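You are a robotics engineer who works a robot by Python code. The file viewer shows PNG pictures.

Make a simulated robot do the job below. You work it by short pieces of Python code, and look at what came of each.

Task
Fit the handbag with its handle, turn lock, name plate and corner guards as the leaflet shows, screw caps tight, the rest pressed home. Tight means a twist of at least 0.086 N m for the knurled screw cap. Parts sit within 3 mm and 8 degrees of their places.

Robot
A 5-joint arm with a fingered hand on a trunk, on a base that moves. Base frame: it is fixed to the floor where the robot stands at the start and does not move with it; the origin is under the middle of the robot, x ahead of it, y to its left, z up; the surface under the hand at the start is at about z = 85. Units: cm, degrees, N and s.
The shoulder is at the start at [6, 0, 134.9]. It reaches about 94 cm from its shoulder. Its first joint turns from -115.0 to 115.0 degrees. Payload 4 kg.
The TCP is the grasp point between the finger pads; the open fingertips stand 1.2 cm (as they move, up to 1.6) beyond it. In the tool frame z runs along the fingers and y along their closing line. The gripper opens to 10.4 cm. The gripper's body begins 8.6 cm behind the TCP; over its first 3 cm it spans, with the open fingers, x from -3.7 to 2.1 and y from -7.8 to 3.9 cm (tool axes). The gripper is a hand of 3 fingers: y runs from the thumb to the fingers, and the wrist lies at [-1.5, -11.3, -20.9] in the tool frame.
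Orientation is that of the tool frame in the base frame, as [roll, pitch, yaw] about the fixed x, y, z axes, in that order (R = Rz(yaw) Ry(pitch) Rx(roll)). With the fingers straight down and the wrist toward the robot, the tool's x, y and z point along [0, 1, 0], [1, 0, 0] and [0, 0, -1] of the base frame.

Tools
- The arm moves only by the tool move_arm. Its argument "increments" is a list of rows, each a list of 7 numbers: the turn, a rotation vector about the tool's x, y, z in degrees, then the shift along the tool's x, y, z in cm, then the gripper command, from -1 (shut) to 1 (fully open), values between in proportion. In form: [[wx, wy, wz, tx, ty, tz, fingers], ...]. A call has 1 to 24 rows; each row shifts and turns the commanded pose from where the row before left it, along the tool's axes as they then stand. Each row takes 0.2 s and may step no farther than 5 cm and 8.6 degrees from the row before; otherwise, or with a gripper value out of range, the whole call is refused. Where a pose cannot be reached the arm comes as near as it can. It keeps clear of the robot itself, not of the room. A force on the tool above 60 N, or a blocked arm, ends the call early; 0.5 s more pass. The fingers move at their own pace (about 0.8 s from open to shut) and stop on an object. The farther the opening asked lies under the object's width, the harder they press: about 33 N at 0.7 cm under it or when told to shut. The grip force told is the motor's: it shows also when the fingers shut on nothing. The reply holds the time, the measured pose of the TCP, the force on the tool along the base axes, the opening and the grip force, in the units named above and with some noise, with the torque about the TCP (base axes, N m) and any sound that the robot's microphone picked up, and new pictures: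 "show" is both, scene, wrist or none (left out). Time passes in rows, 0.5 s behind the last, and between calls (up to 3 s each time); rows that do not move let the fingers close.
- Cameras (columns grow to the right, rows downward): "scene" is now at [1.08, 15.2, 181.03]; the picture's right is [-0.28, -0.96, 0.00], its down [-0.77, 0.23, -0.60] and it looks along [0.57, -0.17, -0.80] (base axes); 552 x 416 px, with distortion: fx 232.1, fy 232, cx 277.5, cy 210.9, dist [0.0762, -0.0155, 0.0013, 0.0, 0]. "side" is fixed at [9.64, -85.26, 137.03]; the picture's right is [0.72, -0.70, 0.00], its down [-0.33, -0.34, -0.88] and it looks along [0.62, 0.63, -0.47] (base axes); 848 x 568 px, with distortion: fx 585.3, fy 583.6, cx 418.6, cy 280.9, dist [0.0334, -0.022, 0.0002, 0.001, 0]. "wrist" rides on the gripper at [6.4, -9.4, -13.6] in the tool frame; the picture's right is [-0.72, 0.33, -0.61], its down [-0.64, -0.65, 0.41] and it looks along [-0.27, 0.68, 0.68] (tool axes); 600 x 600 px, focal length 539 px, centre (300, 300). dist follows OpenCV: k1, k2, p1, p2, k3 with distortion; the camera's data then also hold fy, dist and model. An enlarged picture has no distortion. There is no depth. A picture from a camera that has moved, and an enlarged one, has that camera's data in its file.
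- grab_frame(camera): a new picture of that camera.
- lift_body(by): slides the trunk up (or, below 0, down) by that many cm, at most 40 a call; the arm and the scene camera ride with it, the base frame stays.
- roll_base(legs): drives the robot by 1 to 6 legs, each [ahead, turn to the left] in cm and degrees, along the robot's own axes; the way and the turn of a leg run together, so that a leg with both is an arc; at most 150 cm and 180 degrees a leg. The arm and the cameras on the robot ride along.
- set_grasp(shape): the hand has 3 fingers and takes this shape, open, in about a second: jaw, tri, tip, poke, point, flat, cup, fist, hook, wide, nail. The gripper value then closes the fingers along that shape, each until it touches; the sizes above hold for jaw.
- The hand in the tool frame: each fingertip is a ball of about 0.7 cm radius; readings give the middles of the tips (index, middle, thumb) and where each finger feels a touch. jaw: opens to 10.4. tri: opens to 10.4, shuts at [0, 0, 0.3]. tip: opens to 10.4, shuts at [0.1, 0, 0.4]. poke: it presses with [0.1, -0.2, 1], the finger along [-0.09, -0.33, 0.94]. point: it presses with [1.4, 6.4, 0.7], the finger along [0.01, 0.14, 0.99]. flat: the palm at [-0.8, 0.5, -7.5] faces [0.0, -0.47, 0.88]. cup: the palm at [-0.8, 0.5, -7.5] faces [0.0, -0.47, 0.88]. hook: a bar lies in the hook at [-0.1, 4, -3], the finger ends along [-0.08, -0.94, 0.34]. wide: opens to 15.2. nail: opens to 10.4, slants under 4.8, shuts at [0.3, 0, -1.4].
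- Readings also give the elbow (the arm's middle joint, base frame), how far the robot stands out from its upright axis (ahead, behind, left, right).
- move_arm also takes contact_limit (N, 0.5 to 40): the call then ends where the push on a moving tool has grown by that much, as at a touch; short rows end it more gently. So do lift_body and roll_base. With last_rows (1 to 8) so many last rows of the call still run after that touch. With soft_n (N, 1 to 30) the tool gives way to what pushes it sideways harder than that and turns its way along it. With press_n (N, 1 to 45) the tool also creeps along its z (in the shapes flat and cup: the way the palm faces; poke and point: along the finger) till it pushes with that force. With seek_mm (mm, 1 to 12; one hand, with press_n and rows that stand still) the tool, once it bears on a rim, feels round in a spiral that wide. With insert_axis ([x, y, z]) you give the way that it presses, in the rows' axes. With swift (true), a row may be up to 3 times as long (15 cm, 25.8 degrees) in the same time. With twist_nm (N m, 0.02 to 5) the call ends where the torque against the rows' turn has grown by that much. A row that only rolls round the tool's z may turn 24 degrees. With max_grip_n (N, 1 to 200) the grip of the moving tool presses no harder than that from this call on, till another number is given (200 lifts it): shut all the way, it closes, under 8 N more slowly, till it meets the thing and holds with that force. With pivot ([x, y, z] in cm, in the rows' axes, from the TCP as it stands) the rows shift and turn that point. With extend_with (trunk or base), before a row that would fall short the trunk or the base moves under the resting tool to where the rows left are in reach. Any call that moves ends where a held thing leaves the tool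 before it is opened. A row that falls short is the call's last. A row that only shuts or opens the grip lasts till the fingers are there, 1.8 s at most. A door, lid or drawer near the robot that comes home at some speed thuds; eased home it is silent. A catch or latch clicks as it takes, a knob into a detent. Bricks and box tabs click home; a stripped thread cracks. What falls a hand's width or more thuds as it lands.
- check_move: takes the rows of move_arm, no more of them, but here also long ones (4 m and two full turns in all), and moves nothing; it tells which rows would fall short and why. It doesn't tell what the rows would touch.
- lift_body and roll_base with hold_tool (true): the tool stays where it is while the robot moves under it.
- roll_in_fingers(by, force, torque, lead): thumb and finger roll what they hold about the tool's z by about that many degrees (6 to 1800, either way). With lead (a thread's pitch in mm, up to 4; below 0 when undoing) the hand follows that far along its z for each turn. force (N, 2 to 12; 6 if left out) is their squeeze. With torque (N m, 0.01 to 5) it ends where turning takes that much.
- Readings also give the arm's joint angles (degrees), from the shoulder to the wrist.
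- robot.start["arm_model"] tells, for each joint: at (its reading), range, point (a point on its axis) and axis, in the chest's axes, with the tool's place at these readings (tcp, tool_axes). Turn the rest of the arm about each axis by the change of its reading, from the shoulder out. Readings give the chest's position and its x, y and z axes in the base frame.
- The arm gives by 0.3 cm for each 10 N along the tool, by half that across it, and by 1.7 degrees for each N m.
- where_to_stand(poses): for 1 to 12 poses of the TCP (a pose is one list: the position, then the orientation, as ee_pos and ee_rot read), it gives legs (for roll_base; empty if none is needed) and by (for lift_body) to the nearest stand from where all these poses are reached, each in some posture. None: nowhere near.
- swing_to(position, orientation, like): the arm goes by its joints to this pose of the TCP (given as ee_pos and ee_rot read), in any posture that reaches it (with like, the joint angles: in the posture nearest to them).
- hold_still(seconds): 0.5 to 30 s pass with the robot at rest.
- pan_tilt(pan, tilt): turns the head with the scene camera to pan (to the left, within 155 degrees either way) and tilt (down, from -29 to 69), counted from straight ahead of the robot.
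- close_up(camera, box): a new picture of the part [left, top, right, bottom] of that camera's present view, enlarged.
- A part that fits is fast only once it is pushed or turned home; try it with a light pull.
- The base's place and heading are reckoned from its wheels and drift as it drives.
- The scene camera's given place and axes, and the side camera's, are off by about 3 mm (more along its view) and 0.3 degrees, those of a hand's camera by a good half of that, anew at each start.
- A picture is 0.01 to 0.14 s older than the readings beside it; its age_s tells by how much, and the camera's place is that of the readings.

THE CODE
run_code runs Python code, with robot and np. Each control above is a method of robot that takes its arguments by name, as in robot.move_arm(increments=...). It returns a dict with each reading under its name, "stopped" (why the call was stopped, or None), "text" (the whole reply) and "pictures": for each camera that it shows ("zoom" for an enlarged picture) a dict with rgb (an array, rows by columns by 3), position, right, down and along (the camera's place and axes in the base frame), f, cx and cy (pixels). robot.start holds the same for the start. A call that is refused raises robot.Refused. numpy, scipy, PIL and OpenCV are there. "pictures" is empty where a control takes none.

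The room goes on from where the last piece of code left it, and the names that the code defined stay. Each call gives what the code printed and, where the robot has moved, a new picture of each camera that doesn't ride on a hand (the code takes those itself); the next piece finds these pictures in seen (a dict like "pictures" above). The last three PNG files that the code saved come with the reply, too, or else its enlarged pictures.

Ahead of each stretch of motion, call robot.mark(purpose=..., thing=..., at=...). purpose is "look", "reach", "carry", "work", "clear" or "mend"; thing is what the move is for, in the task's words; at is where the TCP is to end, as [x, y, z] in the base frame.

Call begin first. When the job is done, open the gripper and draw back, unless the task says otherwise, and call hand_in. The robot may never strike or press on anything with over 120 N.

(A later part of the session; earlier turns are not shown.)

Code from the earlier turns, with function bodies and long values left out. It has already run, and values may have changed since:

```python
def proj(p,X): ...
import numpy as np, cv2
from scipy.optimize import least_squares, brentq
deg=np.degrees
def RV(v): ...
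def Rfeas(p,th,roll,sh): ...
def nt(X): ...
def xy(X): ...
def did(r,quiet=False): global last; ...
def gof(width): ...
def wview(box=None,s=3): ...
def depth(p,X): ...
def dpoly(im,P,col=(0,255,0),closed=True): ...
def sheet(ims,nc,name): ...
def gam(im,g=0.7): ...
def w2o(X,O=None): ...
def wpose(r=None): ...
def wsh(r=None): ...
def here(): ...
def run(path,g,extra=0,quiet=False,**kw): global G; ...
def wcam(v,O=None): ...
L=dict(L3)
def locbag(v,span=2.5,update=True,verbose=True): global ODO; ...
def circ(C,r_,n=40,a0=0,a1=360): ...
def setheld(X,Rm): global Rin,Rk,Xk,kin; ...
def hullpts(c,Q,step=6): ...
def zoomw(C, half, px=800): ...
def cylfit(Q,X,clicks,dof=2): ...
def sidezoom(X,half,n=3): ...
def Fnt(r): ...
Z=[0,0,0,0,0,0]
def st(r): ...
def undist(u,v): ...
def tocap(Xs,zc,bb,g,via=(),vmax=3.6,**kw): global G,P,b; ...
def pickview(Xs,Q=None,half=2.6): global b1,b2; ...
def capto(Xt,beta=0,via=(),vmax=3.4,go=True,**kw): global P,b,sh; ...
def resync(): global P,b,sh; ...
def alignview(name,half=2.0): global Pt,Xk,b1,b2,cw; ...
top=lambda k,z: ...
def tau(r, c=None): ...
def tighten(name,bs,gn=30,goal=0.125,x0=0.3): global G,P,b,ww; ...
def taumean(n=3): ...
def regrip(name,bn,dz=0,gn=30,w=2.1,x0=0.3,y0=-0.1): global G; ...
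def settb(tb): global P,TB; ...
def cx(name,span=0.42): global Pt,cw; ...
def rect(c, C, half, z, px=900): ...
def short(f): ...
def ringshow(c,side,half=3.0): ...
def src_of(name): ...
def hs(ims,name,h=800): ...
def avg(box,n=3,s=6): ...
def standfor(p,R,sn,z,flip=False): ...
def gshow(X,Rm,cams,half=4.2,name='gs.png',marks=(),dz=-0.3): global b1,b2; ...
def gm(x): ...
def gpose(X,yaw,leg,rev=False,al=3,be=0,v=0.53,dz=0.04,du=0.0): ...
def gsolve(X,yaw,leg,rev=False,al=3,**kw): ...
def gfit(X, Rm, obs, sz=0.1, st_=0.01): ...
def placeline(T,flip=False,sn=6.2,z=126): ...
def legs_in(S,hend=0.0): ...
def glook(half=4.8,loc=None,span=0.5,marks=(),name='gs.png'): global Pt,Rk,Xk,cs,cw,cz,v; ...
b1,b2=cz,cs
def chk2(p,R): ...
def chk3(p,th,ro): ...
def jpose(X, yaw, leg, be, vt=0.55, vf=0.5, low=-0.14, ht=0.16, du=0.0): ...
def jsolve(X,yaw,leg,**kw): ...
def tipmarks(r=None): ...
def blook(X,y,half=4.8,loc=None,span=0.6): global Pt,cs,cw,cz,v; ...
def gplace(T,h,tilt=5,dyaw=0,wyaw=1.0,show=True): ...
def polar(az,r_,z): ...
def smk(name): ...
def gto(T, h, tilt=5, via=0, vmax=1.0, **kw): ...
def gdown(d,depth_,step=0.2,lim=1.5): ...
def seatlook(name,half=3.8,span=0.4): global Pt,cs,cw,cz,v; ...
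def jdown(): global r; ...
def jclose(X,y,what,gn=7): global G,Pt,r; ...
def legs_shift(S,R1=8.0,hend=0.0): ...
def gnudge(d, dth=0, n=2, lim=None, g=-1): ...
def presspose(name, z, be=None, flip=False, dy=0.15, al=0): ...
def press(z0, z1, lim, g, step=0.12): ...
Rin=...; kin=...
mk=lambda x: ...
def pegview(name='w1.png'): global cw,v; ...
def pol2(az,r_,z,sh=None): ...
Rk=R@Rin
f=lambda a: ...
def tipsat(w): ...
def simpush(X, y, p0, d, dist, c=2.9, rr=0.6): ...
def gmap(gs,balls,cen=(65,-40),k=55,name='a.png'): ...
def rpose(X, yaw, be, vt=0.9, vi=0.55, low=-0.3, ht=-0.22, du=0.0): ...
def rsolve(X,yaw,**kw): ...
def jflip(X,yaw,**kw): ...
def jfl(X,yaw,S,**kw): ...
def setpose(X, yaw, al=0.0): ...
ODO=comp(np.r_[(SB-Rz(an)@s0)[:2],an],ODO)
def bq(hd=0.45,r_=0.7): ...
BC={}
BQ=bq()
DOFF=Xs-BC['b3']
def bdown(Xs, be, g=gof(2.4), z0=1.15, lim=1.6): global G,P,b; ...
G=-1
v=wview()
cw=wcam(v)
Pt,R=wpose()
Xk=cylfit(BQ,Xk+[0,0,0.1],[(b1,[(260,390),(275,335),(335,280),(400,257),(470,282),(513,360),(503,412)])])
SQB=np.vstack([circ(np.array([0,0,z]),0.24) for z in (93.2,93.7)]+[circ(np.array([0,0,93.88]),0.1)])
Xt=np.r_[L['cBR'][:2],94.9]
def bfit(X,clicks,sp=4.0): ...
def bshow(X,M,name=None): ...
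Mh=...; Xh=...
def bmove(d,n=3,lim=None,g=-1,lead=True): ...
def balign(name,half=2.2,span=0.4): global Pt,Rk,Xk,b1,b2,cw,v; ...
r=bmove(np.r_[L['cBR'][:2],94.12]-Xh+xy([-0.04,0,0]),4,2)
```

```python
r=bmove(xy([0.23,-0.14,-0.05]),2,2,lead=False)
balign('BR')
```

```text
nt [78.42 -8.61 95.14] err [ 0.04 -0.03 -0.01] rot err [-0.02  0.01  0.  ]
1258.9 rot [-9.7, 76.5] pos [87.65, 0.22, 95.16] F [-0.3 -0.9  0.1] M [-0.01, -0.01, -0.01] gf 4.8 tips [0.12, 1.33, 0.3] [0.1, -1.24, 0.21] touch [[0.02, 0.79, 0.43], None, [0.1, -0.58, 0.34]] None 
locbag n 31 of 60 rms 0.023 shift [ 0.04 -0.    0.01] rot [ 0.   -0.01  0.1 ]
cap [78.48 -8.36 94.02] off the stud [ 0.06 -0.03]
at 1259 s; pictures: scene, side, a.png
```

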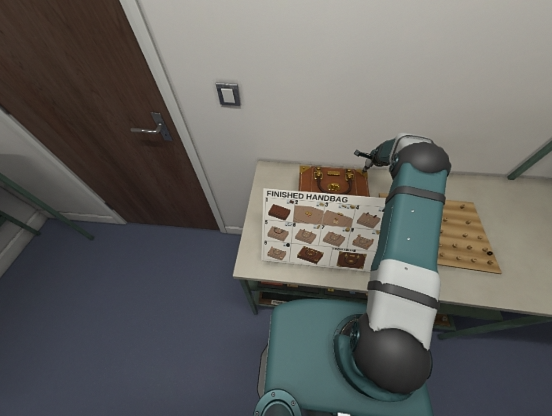

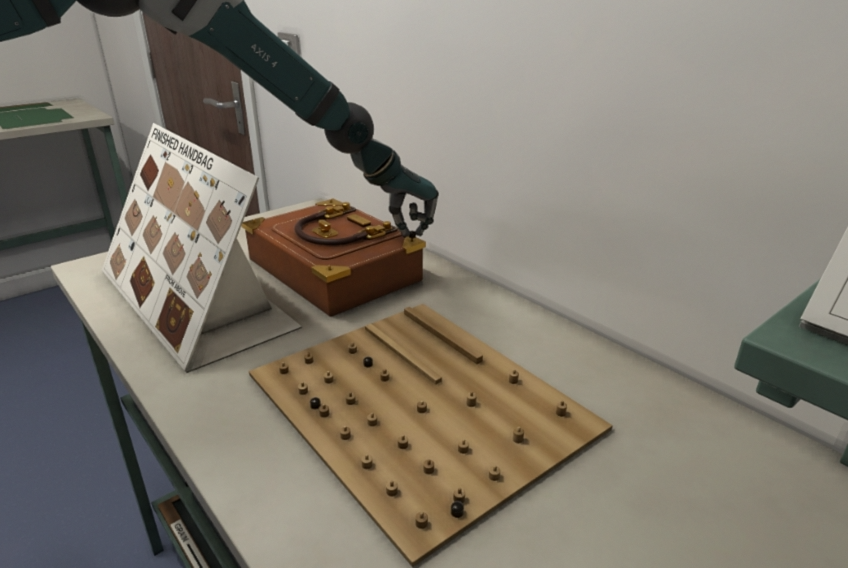

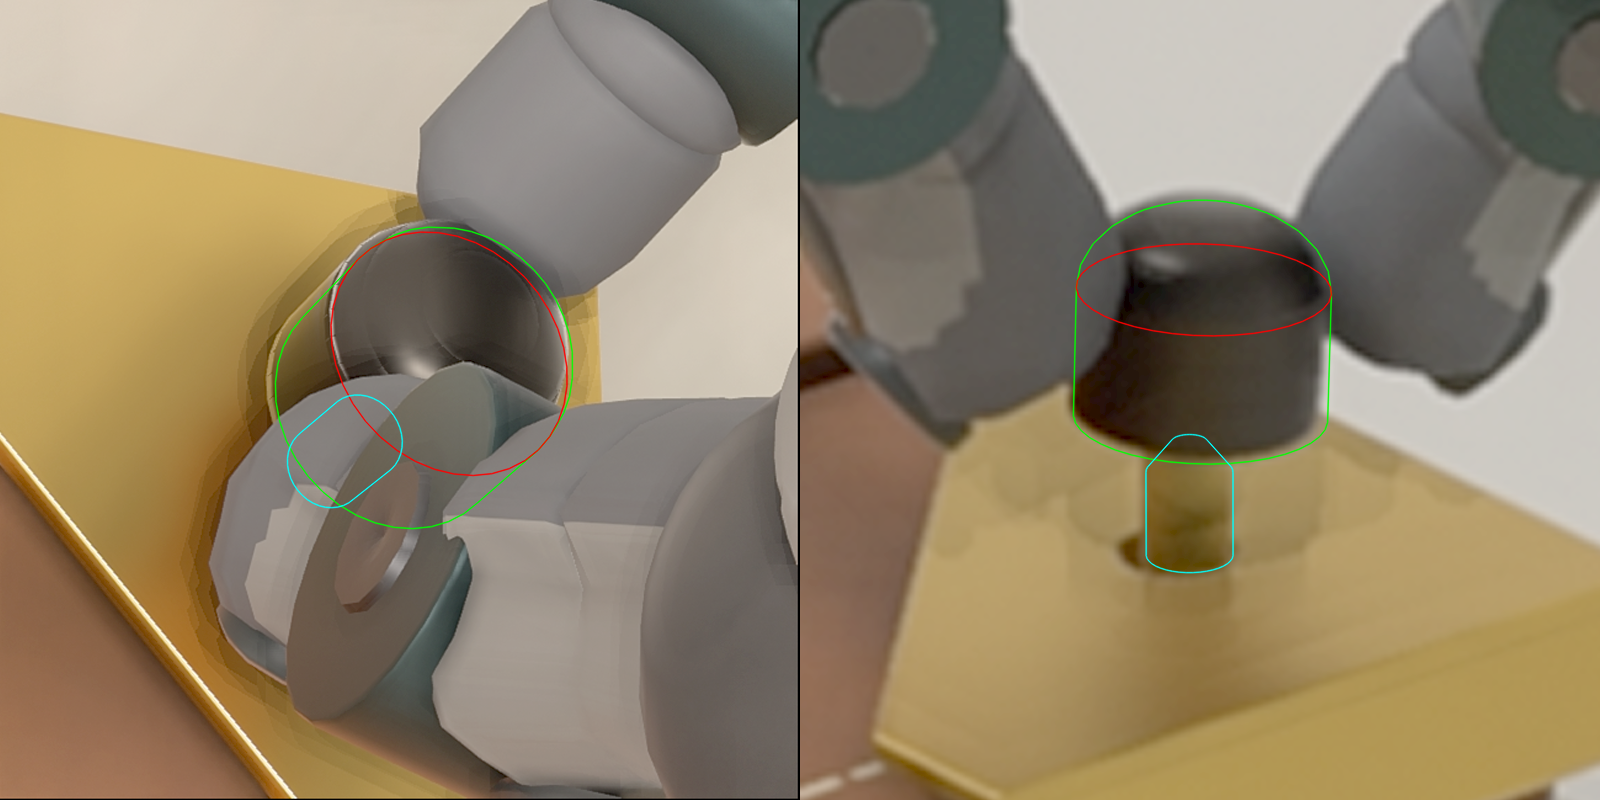

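```python
r=bmove(xy([-0.05,0,-0.95]),7,1.6)
balign('BR')
```

```text
STOPPED stopped in row 7: the force on the tool changed by as much as was asked; the commanded pose now lies on the row's line, as far along as the tool got
  nt [78.32 -8.44 94.34] err [-0.09  0.17  0.14] rot err [-0.    0.    0.07]
1261.1 rot [-9.7, 76.5] pos [87.44, 0.38, 94.36] F [ 0.4 -0.5  0.5] M [0.02, 0.01, -0.02] gf 3.9 tips [0.02, 1.21, 0.28] [0.07, -1.13, 0.2] touch [[0.09, 0.85, 0.39], None, [0.07, -0.64, 0.24]] stopped in row 7: the force on the tool changed by as much as was asked; the commanded pose now lies on the row's line, as far along as the tool got 
locbag n 32 of 64 rms 0.023 shift [ 0.02 -0.06 -0.  ] rot [ 0.   -0.01 -0.12]
cap [78.35 -8.25 93.2 ] off the stud [-0.07  0.08]
at 1261 s; pictures: scene, side, a.png
```

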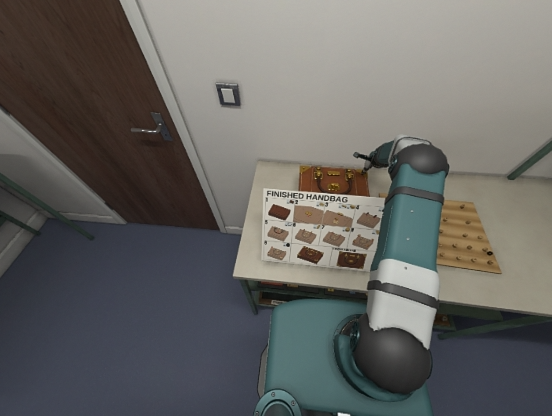

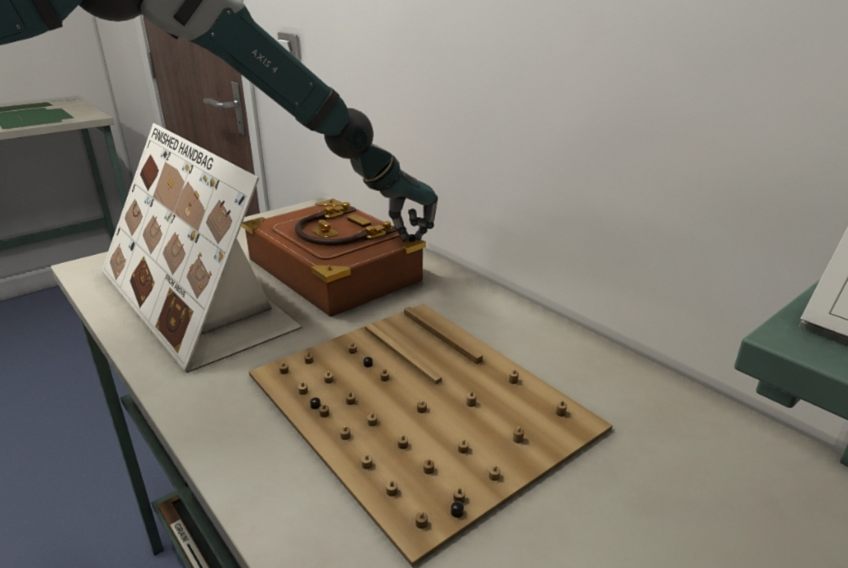

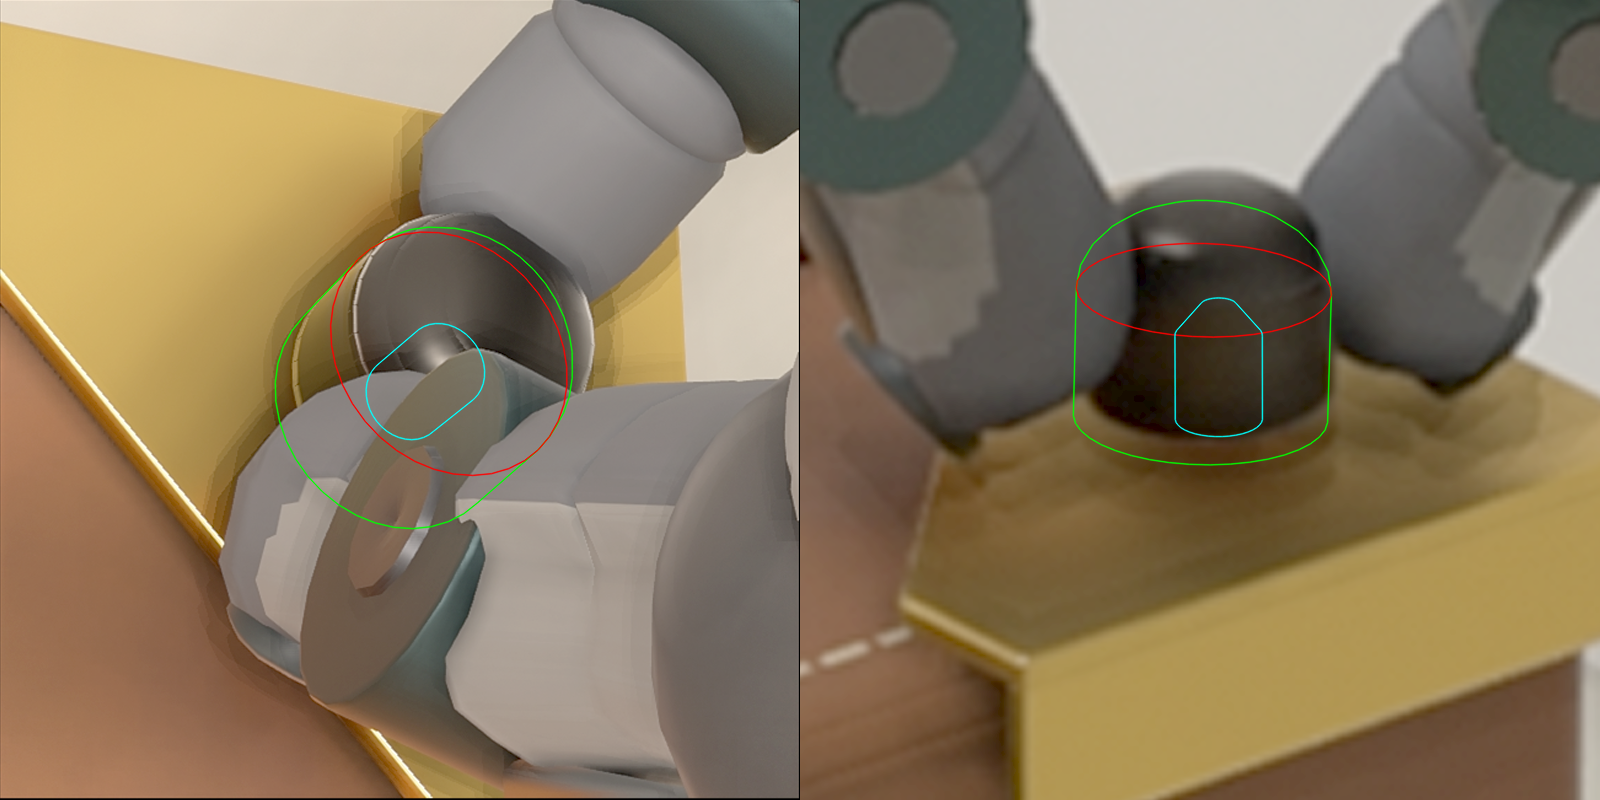

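```python
def bpress(name,lim=18,up=1.35,dn=1.5):
    global G,r
    p0,th0,ro0=here();sh=wsh()[0];R=Rfeas(p0,th0,ro0,sh)
    d=(L['c'+name]-(Pt+R@np.array([0.07,0.02,0.27])))*[1,1,0];print('shift',nt(d).round(2))
    robot.mark(purpose='work',thing='black cap',at=w2o(p0+d+[0,0,0.7]).tolist())
    pts=[(q,Rfeas(q,th0,ro0,sh)) for q in [p0+[0,0,0.05],p0+d*0.3+[0,0,0.6],p0+d+[0,0,up-0.15],p0+d+[0,0,up],p0+d+[0,0,up]]]
    r=run(pts,[gof(2.0),gof(2.0),gof(1.2),-1,-1],quiet=True,max_grip_n=16);st(r);print(r['gripper_width'])
    return d
d=bpress('BR')
Xc=np.r_[L['cBR'][:2],93.35];v=wview();cw,Pt=locbag(v,0.4);b1=zoomw(Xc+[0,0,0.7],2.2);b2=sidezoom(Xc+[0,0,0.7],2.2);bshow(Xc,np.eye(3))
print(nt(Pt+wpose()[1]@np.array([0.07,0.02,0.27])-L['cBR']))
```

```text
shift [0.02 0.08 0.  ]
STOPPED stopped in row 5: the held thing left the tool; the commanded pose is now the measured one
  nt [78.38 -8.6  95.65] err [ 0.03 -0.18 -0.04] rot err [-0.05 -0.05 -0.08]
1263.0 rot [-9.7, 76.5] pos [87.51, 0.2, 95.65] F [-0.2  0.  -0.1] M [-0.05, -0.02, -0.02] gf 0.0 tips [0.14, 0.91, 0.52] [0.02, -0.82, 0.31] touch None stopped in row 5: the held thing left the tool; the commanded pose is now the measured one 
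0.09
locbag n 31 of 64 rms 0.022 shift [-0.06  0.1  -0.01] rot [ 0.   -0.01 -0.04]
[-0.03 -0.09  1.5 ]
at 1263 s; pictures: scene, side, a.png
```

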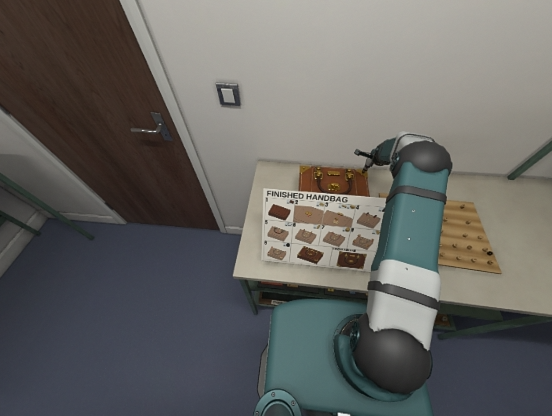

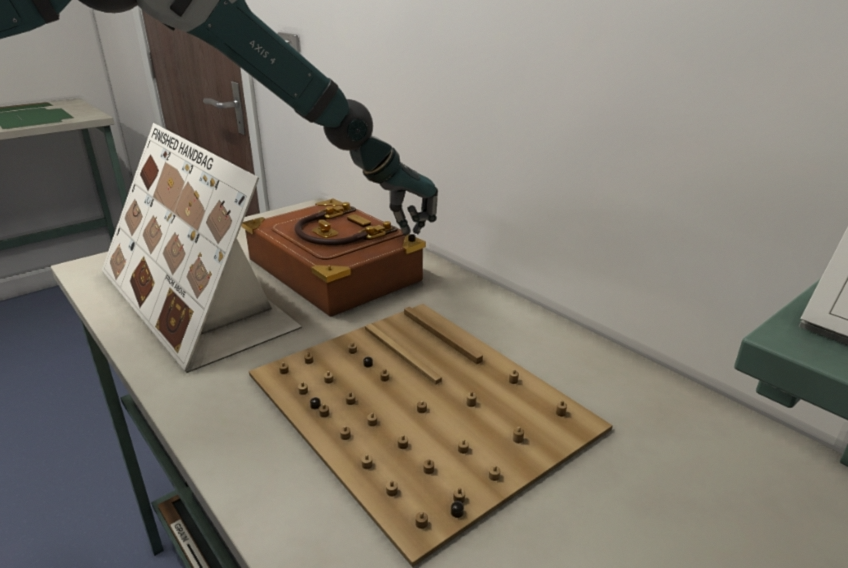

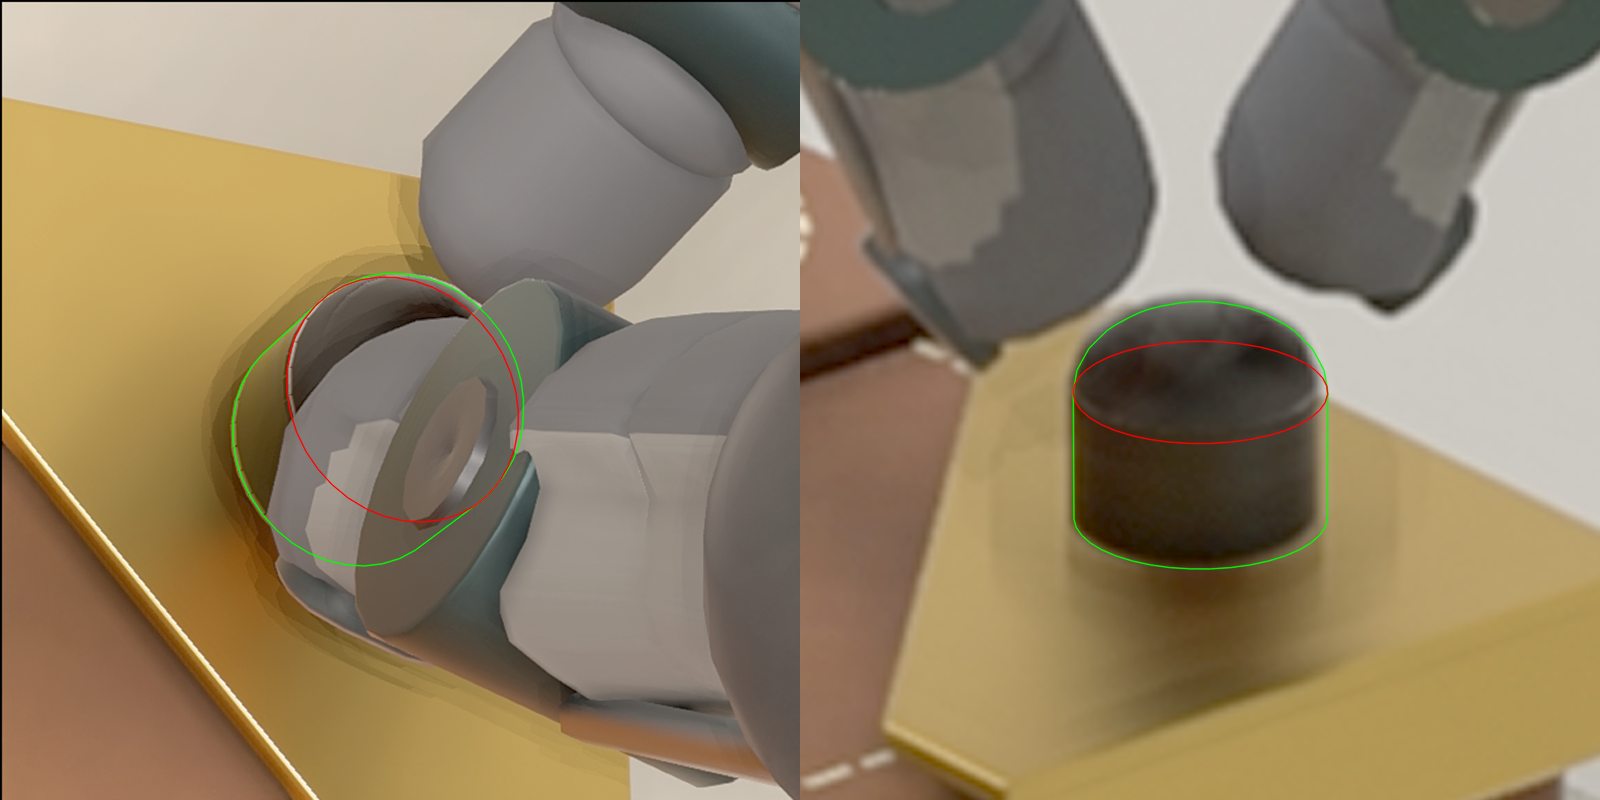

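```python
def bpush(dxy,dn=1.35,lim=18,step=0.15):
    global r
    p0,th0,ro0=here();sh=wsh()[0];n=int(round(dn/step))
    pts=[(q,Rfeas(q,th0,ro0,sh)) for q in [p0+dxy]+[p0+dxy+[0,0,-step*i] for i in range(1,n+1)]]
    r=run(pts,-1,quiet=True,contact_limit=lim);st(r);print('heard',r.get('heard'),r['gripper_width']);return r
ref0=sidezoom(Xc+[0,0,0.5],2.2)
r=bpush(xy([0.02,0.05,0]));print(r['text'][:900])
v=wview();cw,Pt=locbag(v,0.4);Xc=np.r_[L['cBR'][:2],93.23];b1=zoomw(Xc+[0,0,0.7],2.2);b2=sidezoom(Xc+[0,0,0.7],2.2);bshow(Xc,np.eye(3))
```

```text
STOPPED stopped in row 10: the force on the tool changed by as much as was asked; the commanded pose now lies on the row's line, as far along as the tool got
  nt [78.58 -8.25 95.43] err [0.24 0.21 1.13] rot err [-0.07 -0.19  0.13]
1265.9 rot [-9.7, 76.8] pos [87.7, 0.66, 95.47] F [1.9 2.9 3.7] M [0.06, 0.02, -0.05] gf 16.0 tips [0.15, 0.31, 0.38] [-0.35, -0.5, 0.36] touch None stopped in row 10: the force on the tool changed by as much as was asked; the commanded pose now lies on the row's line, as far along as the tool got snap
heard snap 0.0
time_s: 1265.9
ee_pos: [87.7, 0.66, 95.47]
ee_rot: [-180.0, -9.7, 76.8]
force: [1.3, 3.2, 3.7]
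moment: [0.06, 0.02, -0.05]
gripper_width: 0.0
grasp_force: 16.0
shape: tip
fingertips: [[0.15, 0.31, 0.38], [-0.88, -0.2, -5.81], [-0.35, -0.5, 0.36]]
joint angles: [12.8, 65.2, 0.0, 66.9, 0.0, 9.8, 15.9]
elbow: [46.76, -1.78, 136.83]
joints allow a turn about the tool's z of: [0.0, 0.0]
trunk travel left (down, up): [-77.3, 21.7]
robot x, y, heading: [8.7, -2.51, 12.3]
stands out: [81.9, 28.6, 32.6, 32.6]
chest position: [8.5, -2.45, 125.89]
chest axes: [[0.9774, 0.2112, 0.0001], [-0.2112, 0.9774, -0.0005], [-0.0001, 0.0004, 1.0]]
head pan, tilt: [5.1, 56.1]
heard: snap
stops so far: 3
stopped in row 10: the force on the tool changed by as much as was asked; the commanded pose now lies on the row's line, as far along as the tool got
locbag n 31 of 66 rms 0.023 shift [-0.01 -0.01 -0.02] rot [ 0.   -0.01  0.12]
at 1266 s; pictures: scene, side, a.png
```

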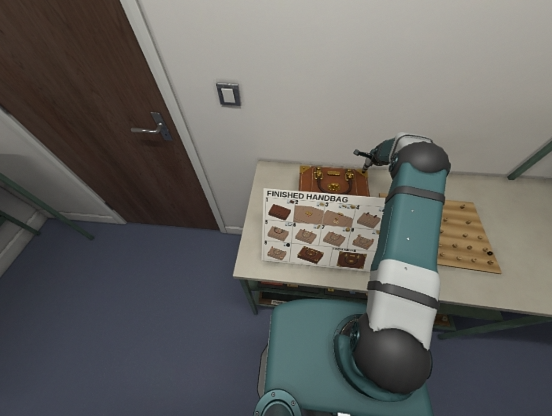

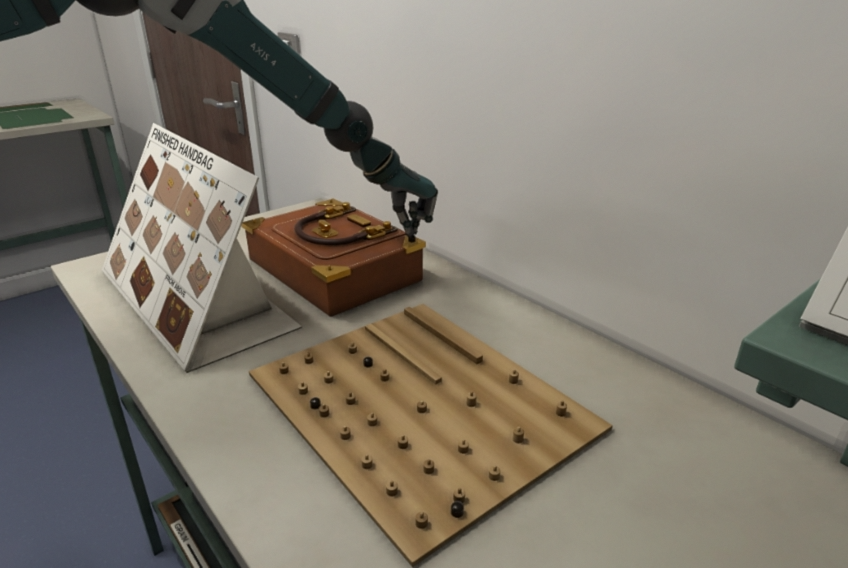

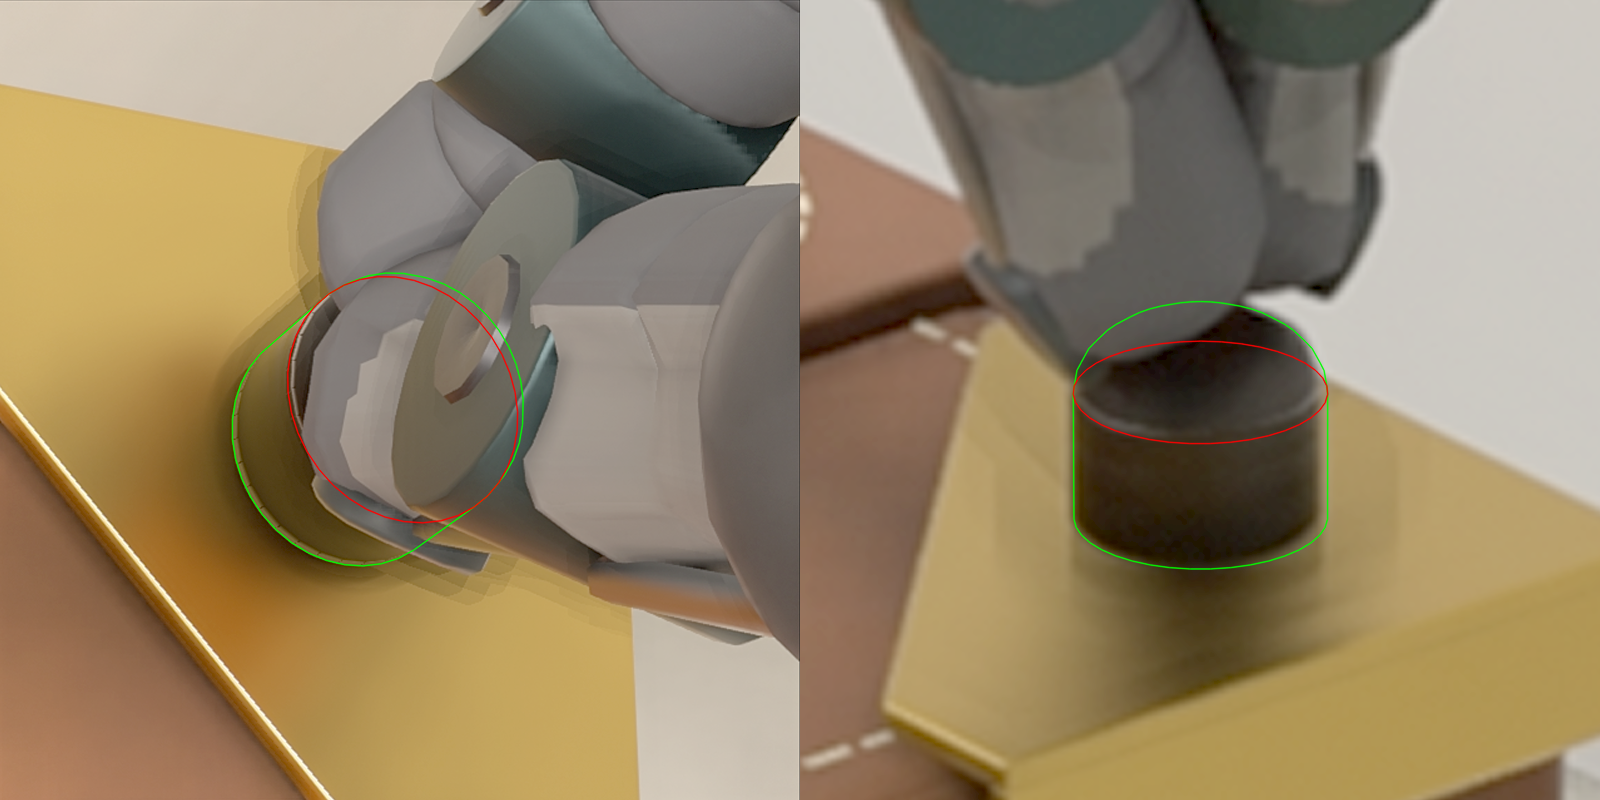

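```python
def bpull(name,zt=94.47):
    global r,G
    p0,th0,ro0=here();sh=wsh()[0];R=Rfeas(p0,th0,ro0,sh)
    d=(L['c'+name]-(Pt+R@np.array([0.06,0.0,0.33])))*[1,1,0];dz=zt-Pt[2];q1=p0+d+[0,0,dz]
    robot.mark(purpose='work',thing='black cap',at=w2o(q1).tolist())
    pts=[(q,Rfeas(q,th0,ro0,sh)) for q in [p0+[0,0,0.15],p0+d+[0,0,0.15],p0+d+[0,0,dz*0.4],p0+d+[0,0,dz*0.8],q1]]
    r=run(pts,gof(2.2),quiet=True,contact_limit=4,max_grip_n=7);st(r)
    r=did(robot.move_arm(increments=[Z+[-1]],max_grip_n=7),True);G=-1;st(r);print(r['gripper_width']);F0=Fnt(r)
    p0=wpose()[0];pts=[(q,Rfeas(q,th0,ro0,sh)) for q in [p0+[0,0,z] for z in (0.05,0.1,0.15,0.15,0.15)]]
    r=run(pts,-1,quiet=True);st(r);print('pull',(Fnt(r)-F0).round(1),r['gripper_width'])
bpull('BR')
v=wview();cw,Pt=locbag(v,0.4);b1=zoomw(Xc+[0,0,0.7],2.2);b2=sidezoom(Xc+[0,0,0.7],2.2);bshow(Xc,np.eye(3))
```

```text
nt [78.06 -8.69 94.33] err [-0.31 -0.25 -0.15] rot err [-0.2   0.14  0.1 ]
1267.3 rot [-9.5, 76.8] pos [87.25, 0.08, 94.39] F [ 0.8 -0.5  2.2] M [-0.03, -0.03, -0.02] gf 0.1 tips [-0.07, 1.86, 0.48] [0.06, -1.91, 0.26] touch [[-0.49, 1.96, 1.09], None, None] None 
1268.3 rot [-9.5, 76.8] pos [87.55, -0.05, 94.45] F [ 0.8 -0.9  2.9] M [0.02, -0.01, 0.0] gf 7.3 tips [0.08, 1.22, 0.43] [-0.1, -1.19, 0.29] touch [[-0.01, 0.9, 0.6], None, [0.03, -0.82, 0.47]] None 
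1.01
  nt [78.25 -8.74 94.41] err [-0.05  0.02 -0.19] rot err [ 0.22  0.06 -0.23]
1269.5 rot [-9.9, 76.1] pos [87.52, -0.04, 94.44] F [ 0.9 -2.6  0.8] M [-0.02, -0.05, 0.01] gf 7.3 tips [-0.01, 1.22, 0.37] [-0.09, -1.13, 0.26] touch [[0.09, 0.95, 0.46], None, [0.26, -0.47, 0.29]] None 
pull [ 0.1 -1.7 -2.1] 1.01
locbag n 32 of 61 rms 0.023 shift [-0.02  0.02 -0.02] rot [-0.   -0.01 -0.22]
at 1270 s; pictures: scene, side, a.png
```

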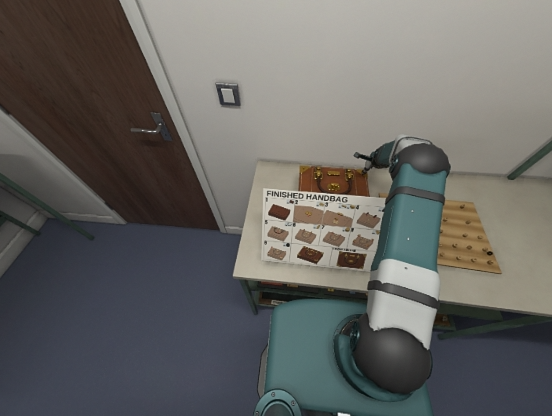

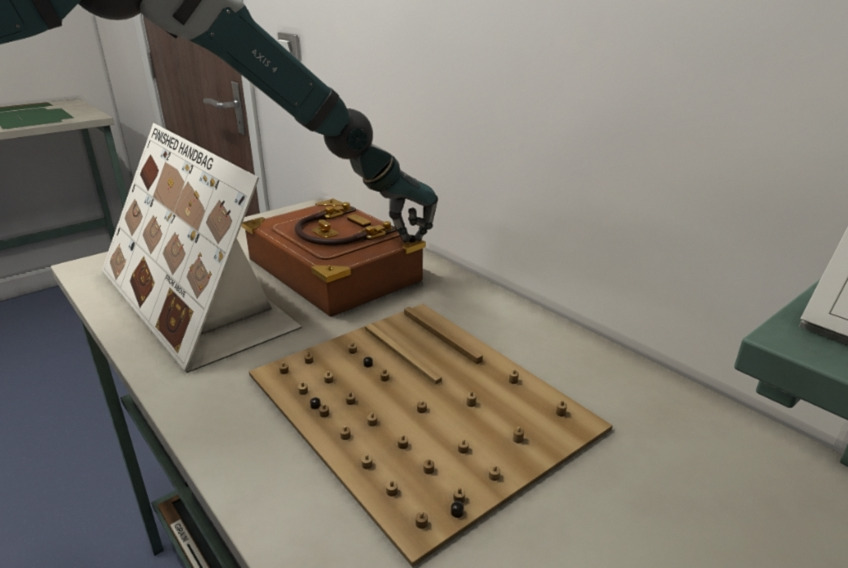

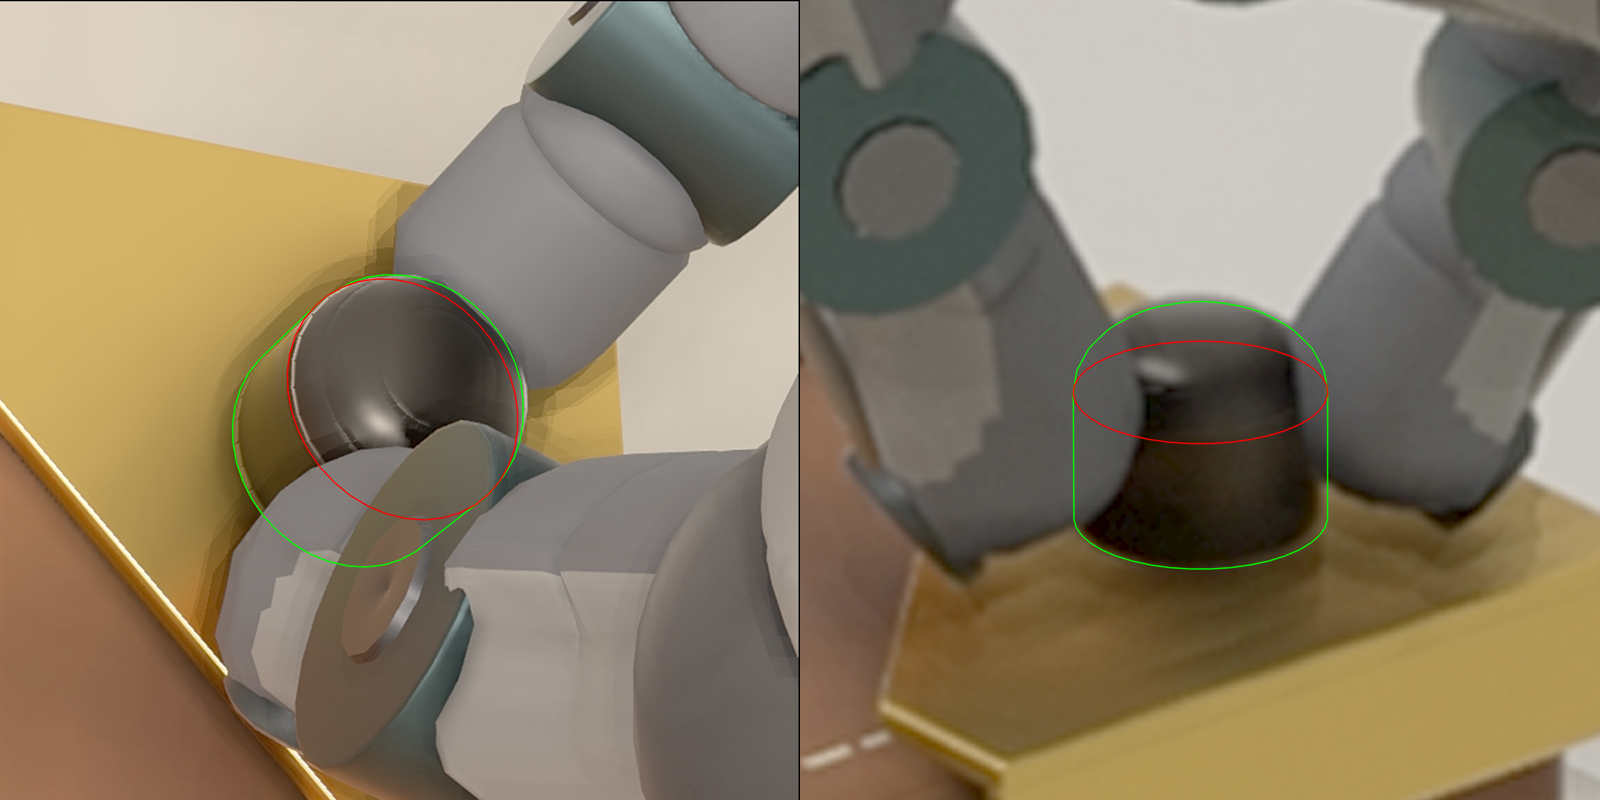

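```python
p0,th0,ro0=here();sh=wsh()[0]
pts=[(q,Rfeas(q,th0,ro0,sh)) for q in [p0+xy([0.02,0.12,z]) for z in (0.07,0.14,0.2,0.2,0.2)]]
r=run(pts,-1,quiet=True);st(r);print(r['gripper_width'])
b2=sidezoom(Xc+[0,0,0.7],2.2);v=wview();cw,Pt=locbag(v,0.4);b1=zoomw(Xc+[0,0,0.7],2.2);bshow(Xc,np.eye(3))
```

```text
nt [78.16 -8.65 94.38] err [-0.09 -0.05 -0.23] rot err [ 0.09  0.07 -0.12]
1270.6 rot [-9.9, 76.1] pos [87.39, 0.05, 94.3] F [ 1.1 -3.1 -1.8] M [-0.02, 0.01, -0.01] gf 7.5 tips [-0.04, 1.34, 0.43] [-0.09, -1.13, 0.26] touch [[0.15, 0.72, 0.41], None, [0.09, -0.53, 0.27]] None 
1.05
locbag n 33 of 62 rms 0.024 shift [-0.01 -0.04  0.03] rot [ 0.01 -0.01  0.08]
at 1271 s; pictures: scene, side, a.png
```

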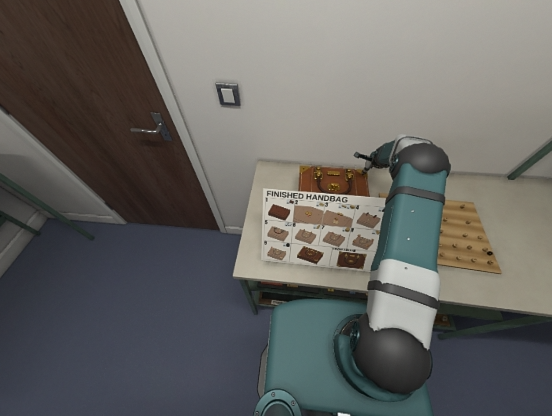

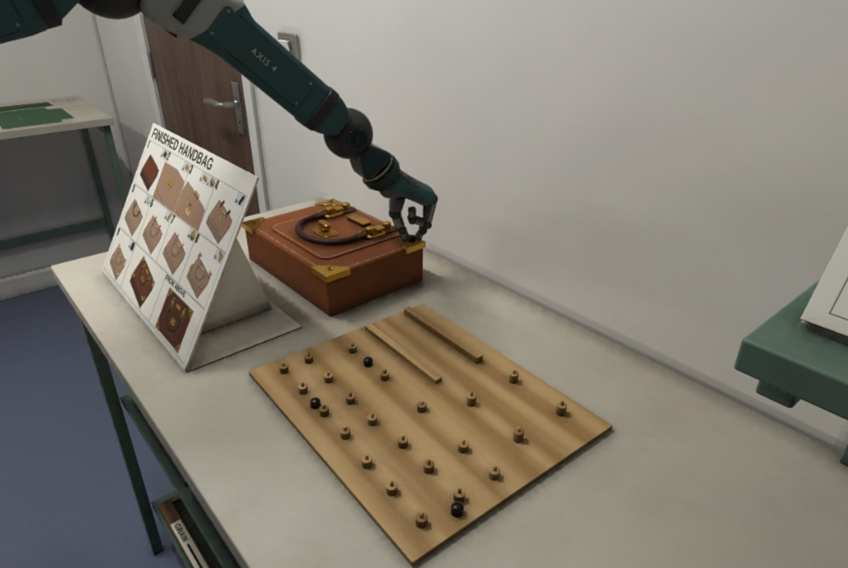

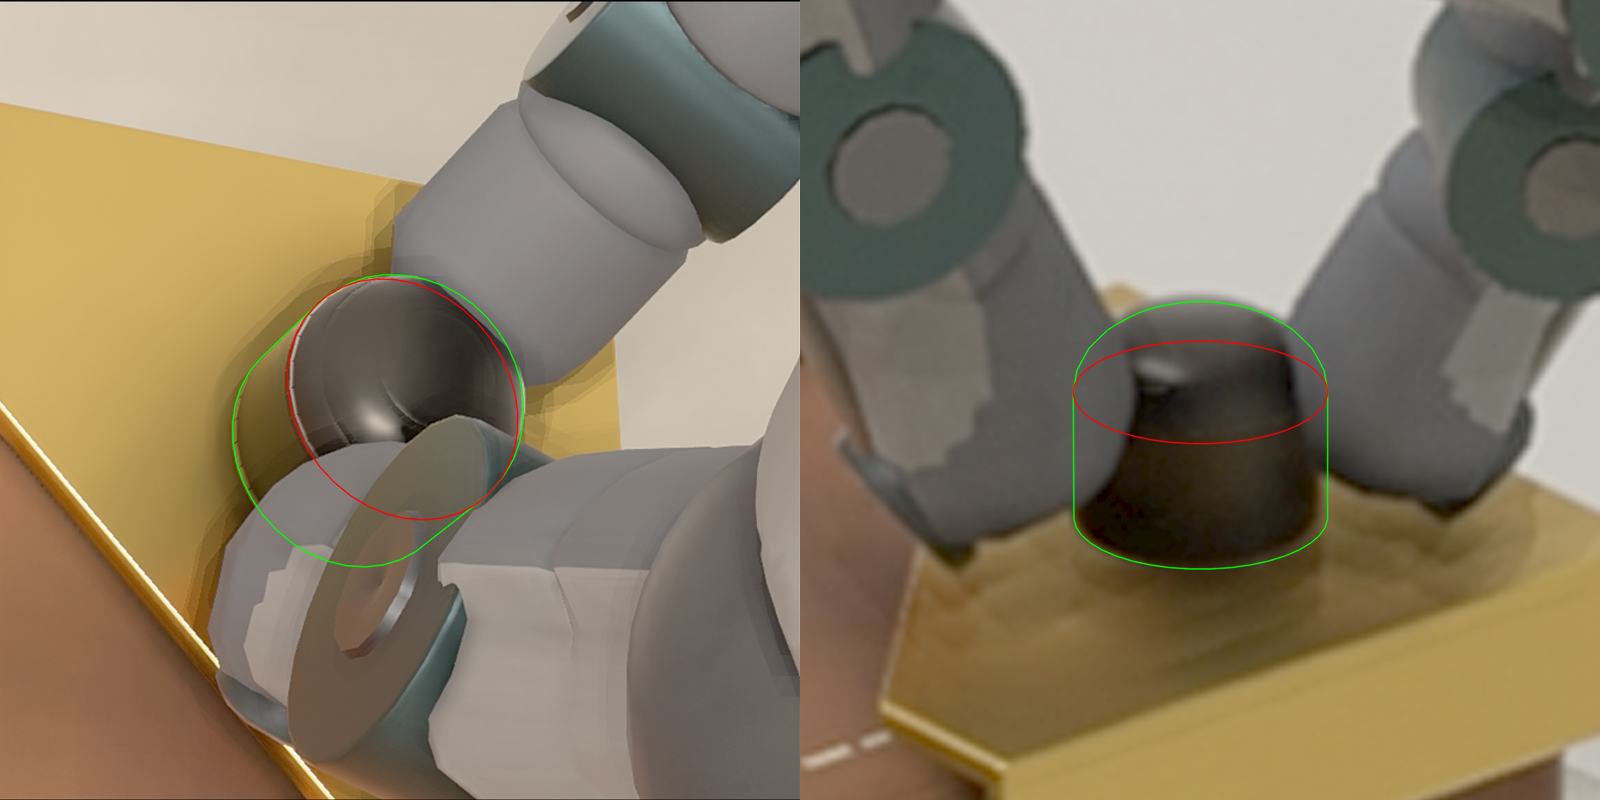

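```python
ODOBR=ODO.copy()
robot.mark(purpose='clear',thing='black cap',at=w2o(wpose()[0]+[0,0,3]).tolist())
r=did(robot.move_arm(increments=[Z+[gof(2.4)]],max_grip_n=5),True);G=gof(2.4)
p0,th0,ro0=here();Xs=BC['b4']+DOFF
robot.mark(purpose='reach',thing='black cap',at=w2o(Xs+[0,0,1.3]).tolist())
r=tocap(Xs,2.7,0,gof(2.4),via=[(p0+[0,0,2.6],th0,ro0),(xy([75,-16,98]),th0,ro0*0.8),xy([52,-49,92.5])],quiet=True,extra=1);st(r);print(r['fingertips'],r['gripper_width'])
v=wview();cw=wcam(v);pickview(Xs,BQ)
```

```text
closing -56.3
rows 19 clear {'fore': 8.1, 'upper': 22.2, 'hand': 11.5, 'cam': 13.5, 'tip': 26.4, 'fing': 22.1} qmin [13. 58. 67.  5.  0. 58.] qmax [56.9 70.5 78.4 10.8 16.2 61.9]
  nt [ 47.33 -53.34  88.88] err [0.24 0.21 0.13] rot err [ 0.09 -0.08  0.14]
1277.0 rot [-0.2, 45.4] pos [66.23, -49.82, 88.87] F [ 0.2 -0.4  0.2] M [0.0, -0.01, 0.03] gf 0.1 tips [0.05, 1.87, 0.36] [-0.01, -2.0, 0.3] touch None None 
[[0.05, 1.87, 0.36], [-0.89, -0.45, -4.69], [-0.01, -2.0, 0.3]] 2.47
at 1277 s; pictures: scene, side, a.png
```

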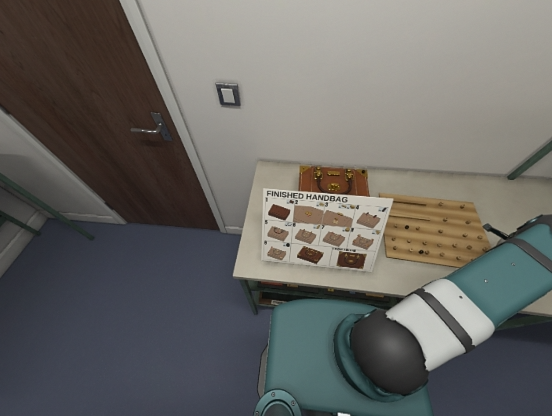

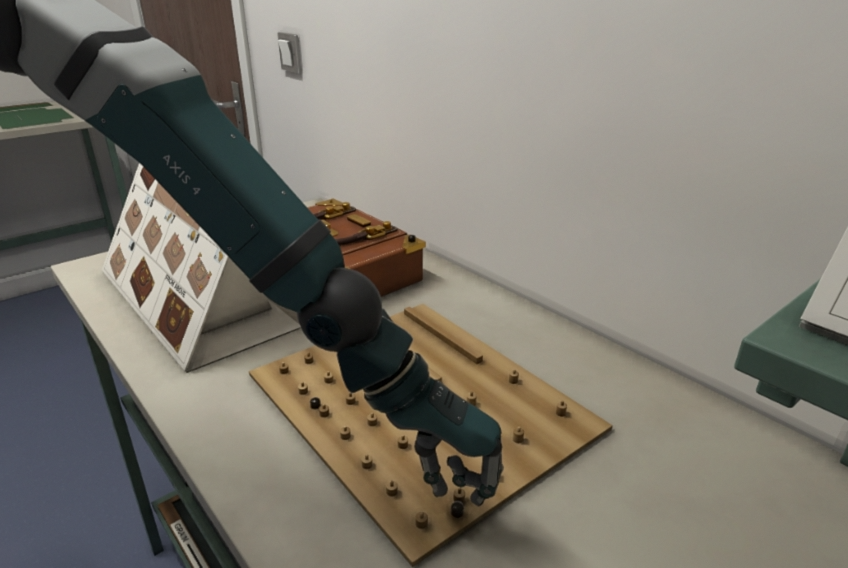

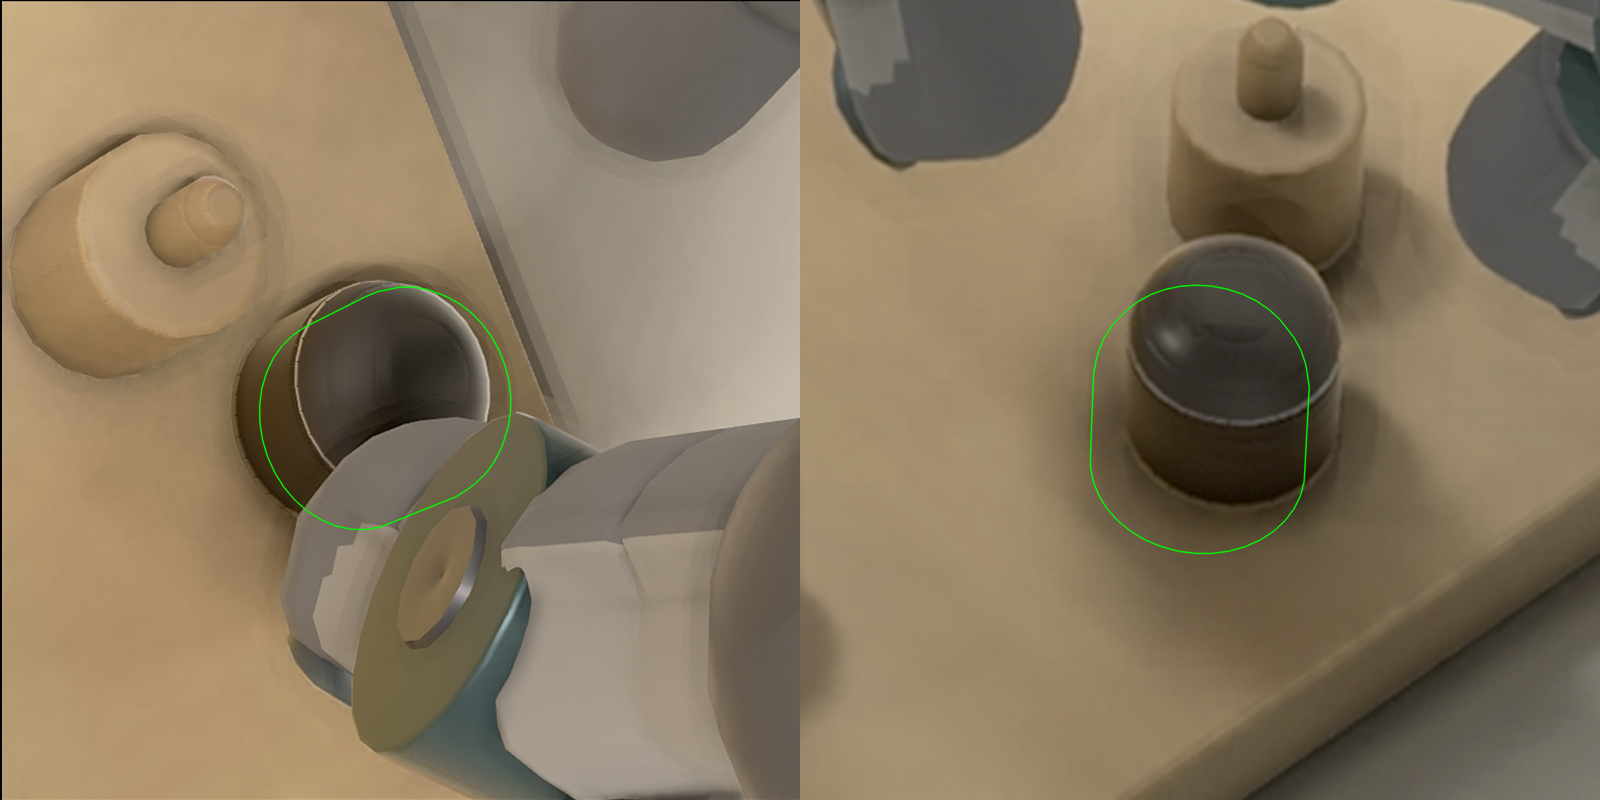

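```python
Xs=cylfit(BQ,np.r_[Xs[:2],85.75],[(b1,[(232,405),(245,460),(280,503),(255,343),(320,296),(380,281),(450,307),(490,385)])])
resync();r=bdown(Xs,0,z0=1.0)
v=wview();cw=wcam(v);pickview(Xs,BQ)
```

```text
cylfit [ 47.19 -53.25  85.75] [-0.01 -0.01  0.    0.01 -0.02  0.01  0.   -0.02]
1279.1 rot [-0.1, 45.4] pos [65.95, -49.91, 87.1] F [ 0.3  0.5 -0.2] M [-0.05, -0.01, -0.01] gf 0.0 tips [0.05, 1.87, 0.36] [-0.01, -2.0, 0.3] touch [[0.35, 2.14, 1.28], None, None] stopped in row 7: the force on the tool changed by as much as was asked; the commanded pose now lies on the row's line, as far along as the tool got 
pinch over cap [-0.08 -0.06  0.89] [[0.05, 1.87, 0.36], [-0.89, -0.45, -4.69], [-0.01, -2.0, 0.3]]
at 1279 s; pictures: scene, side, a.png
```

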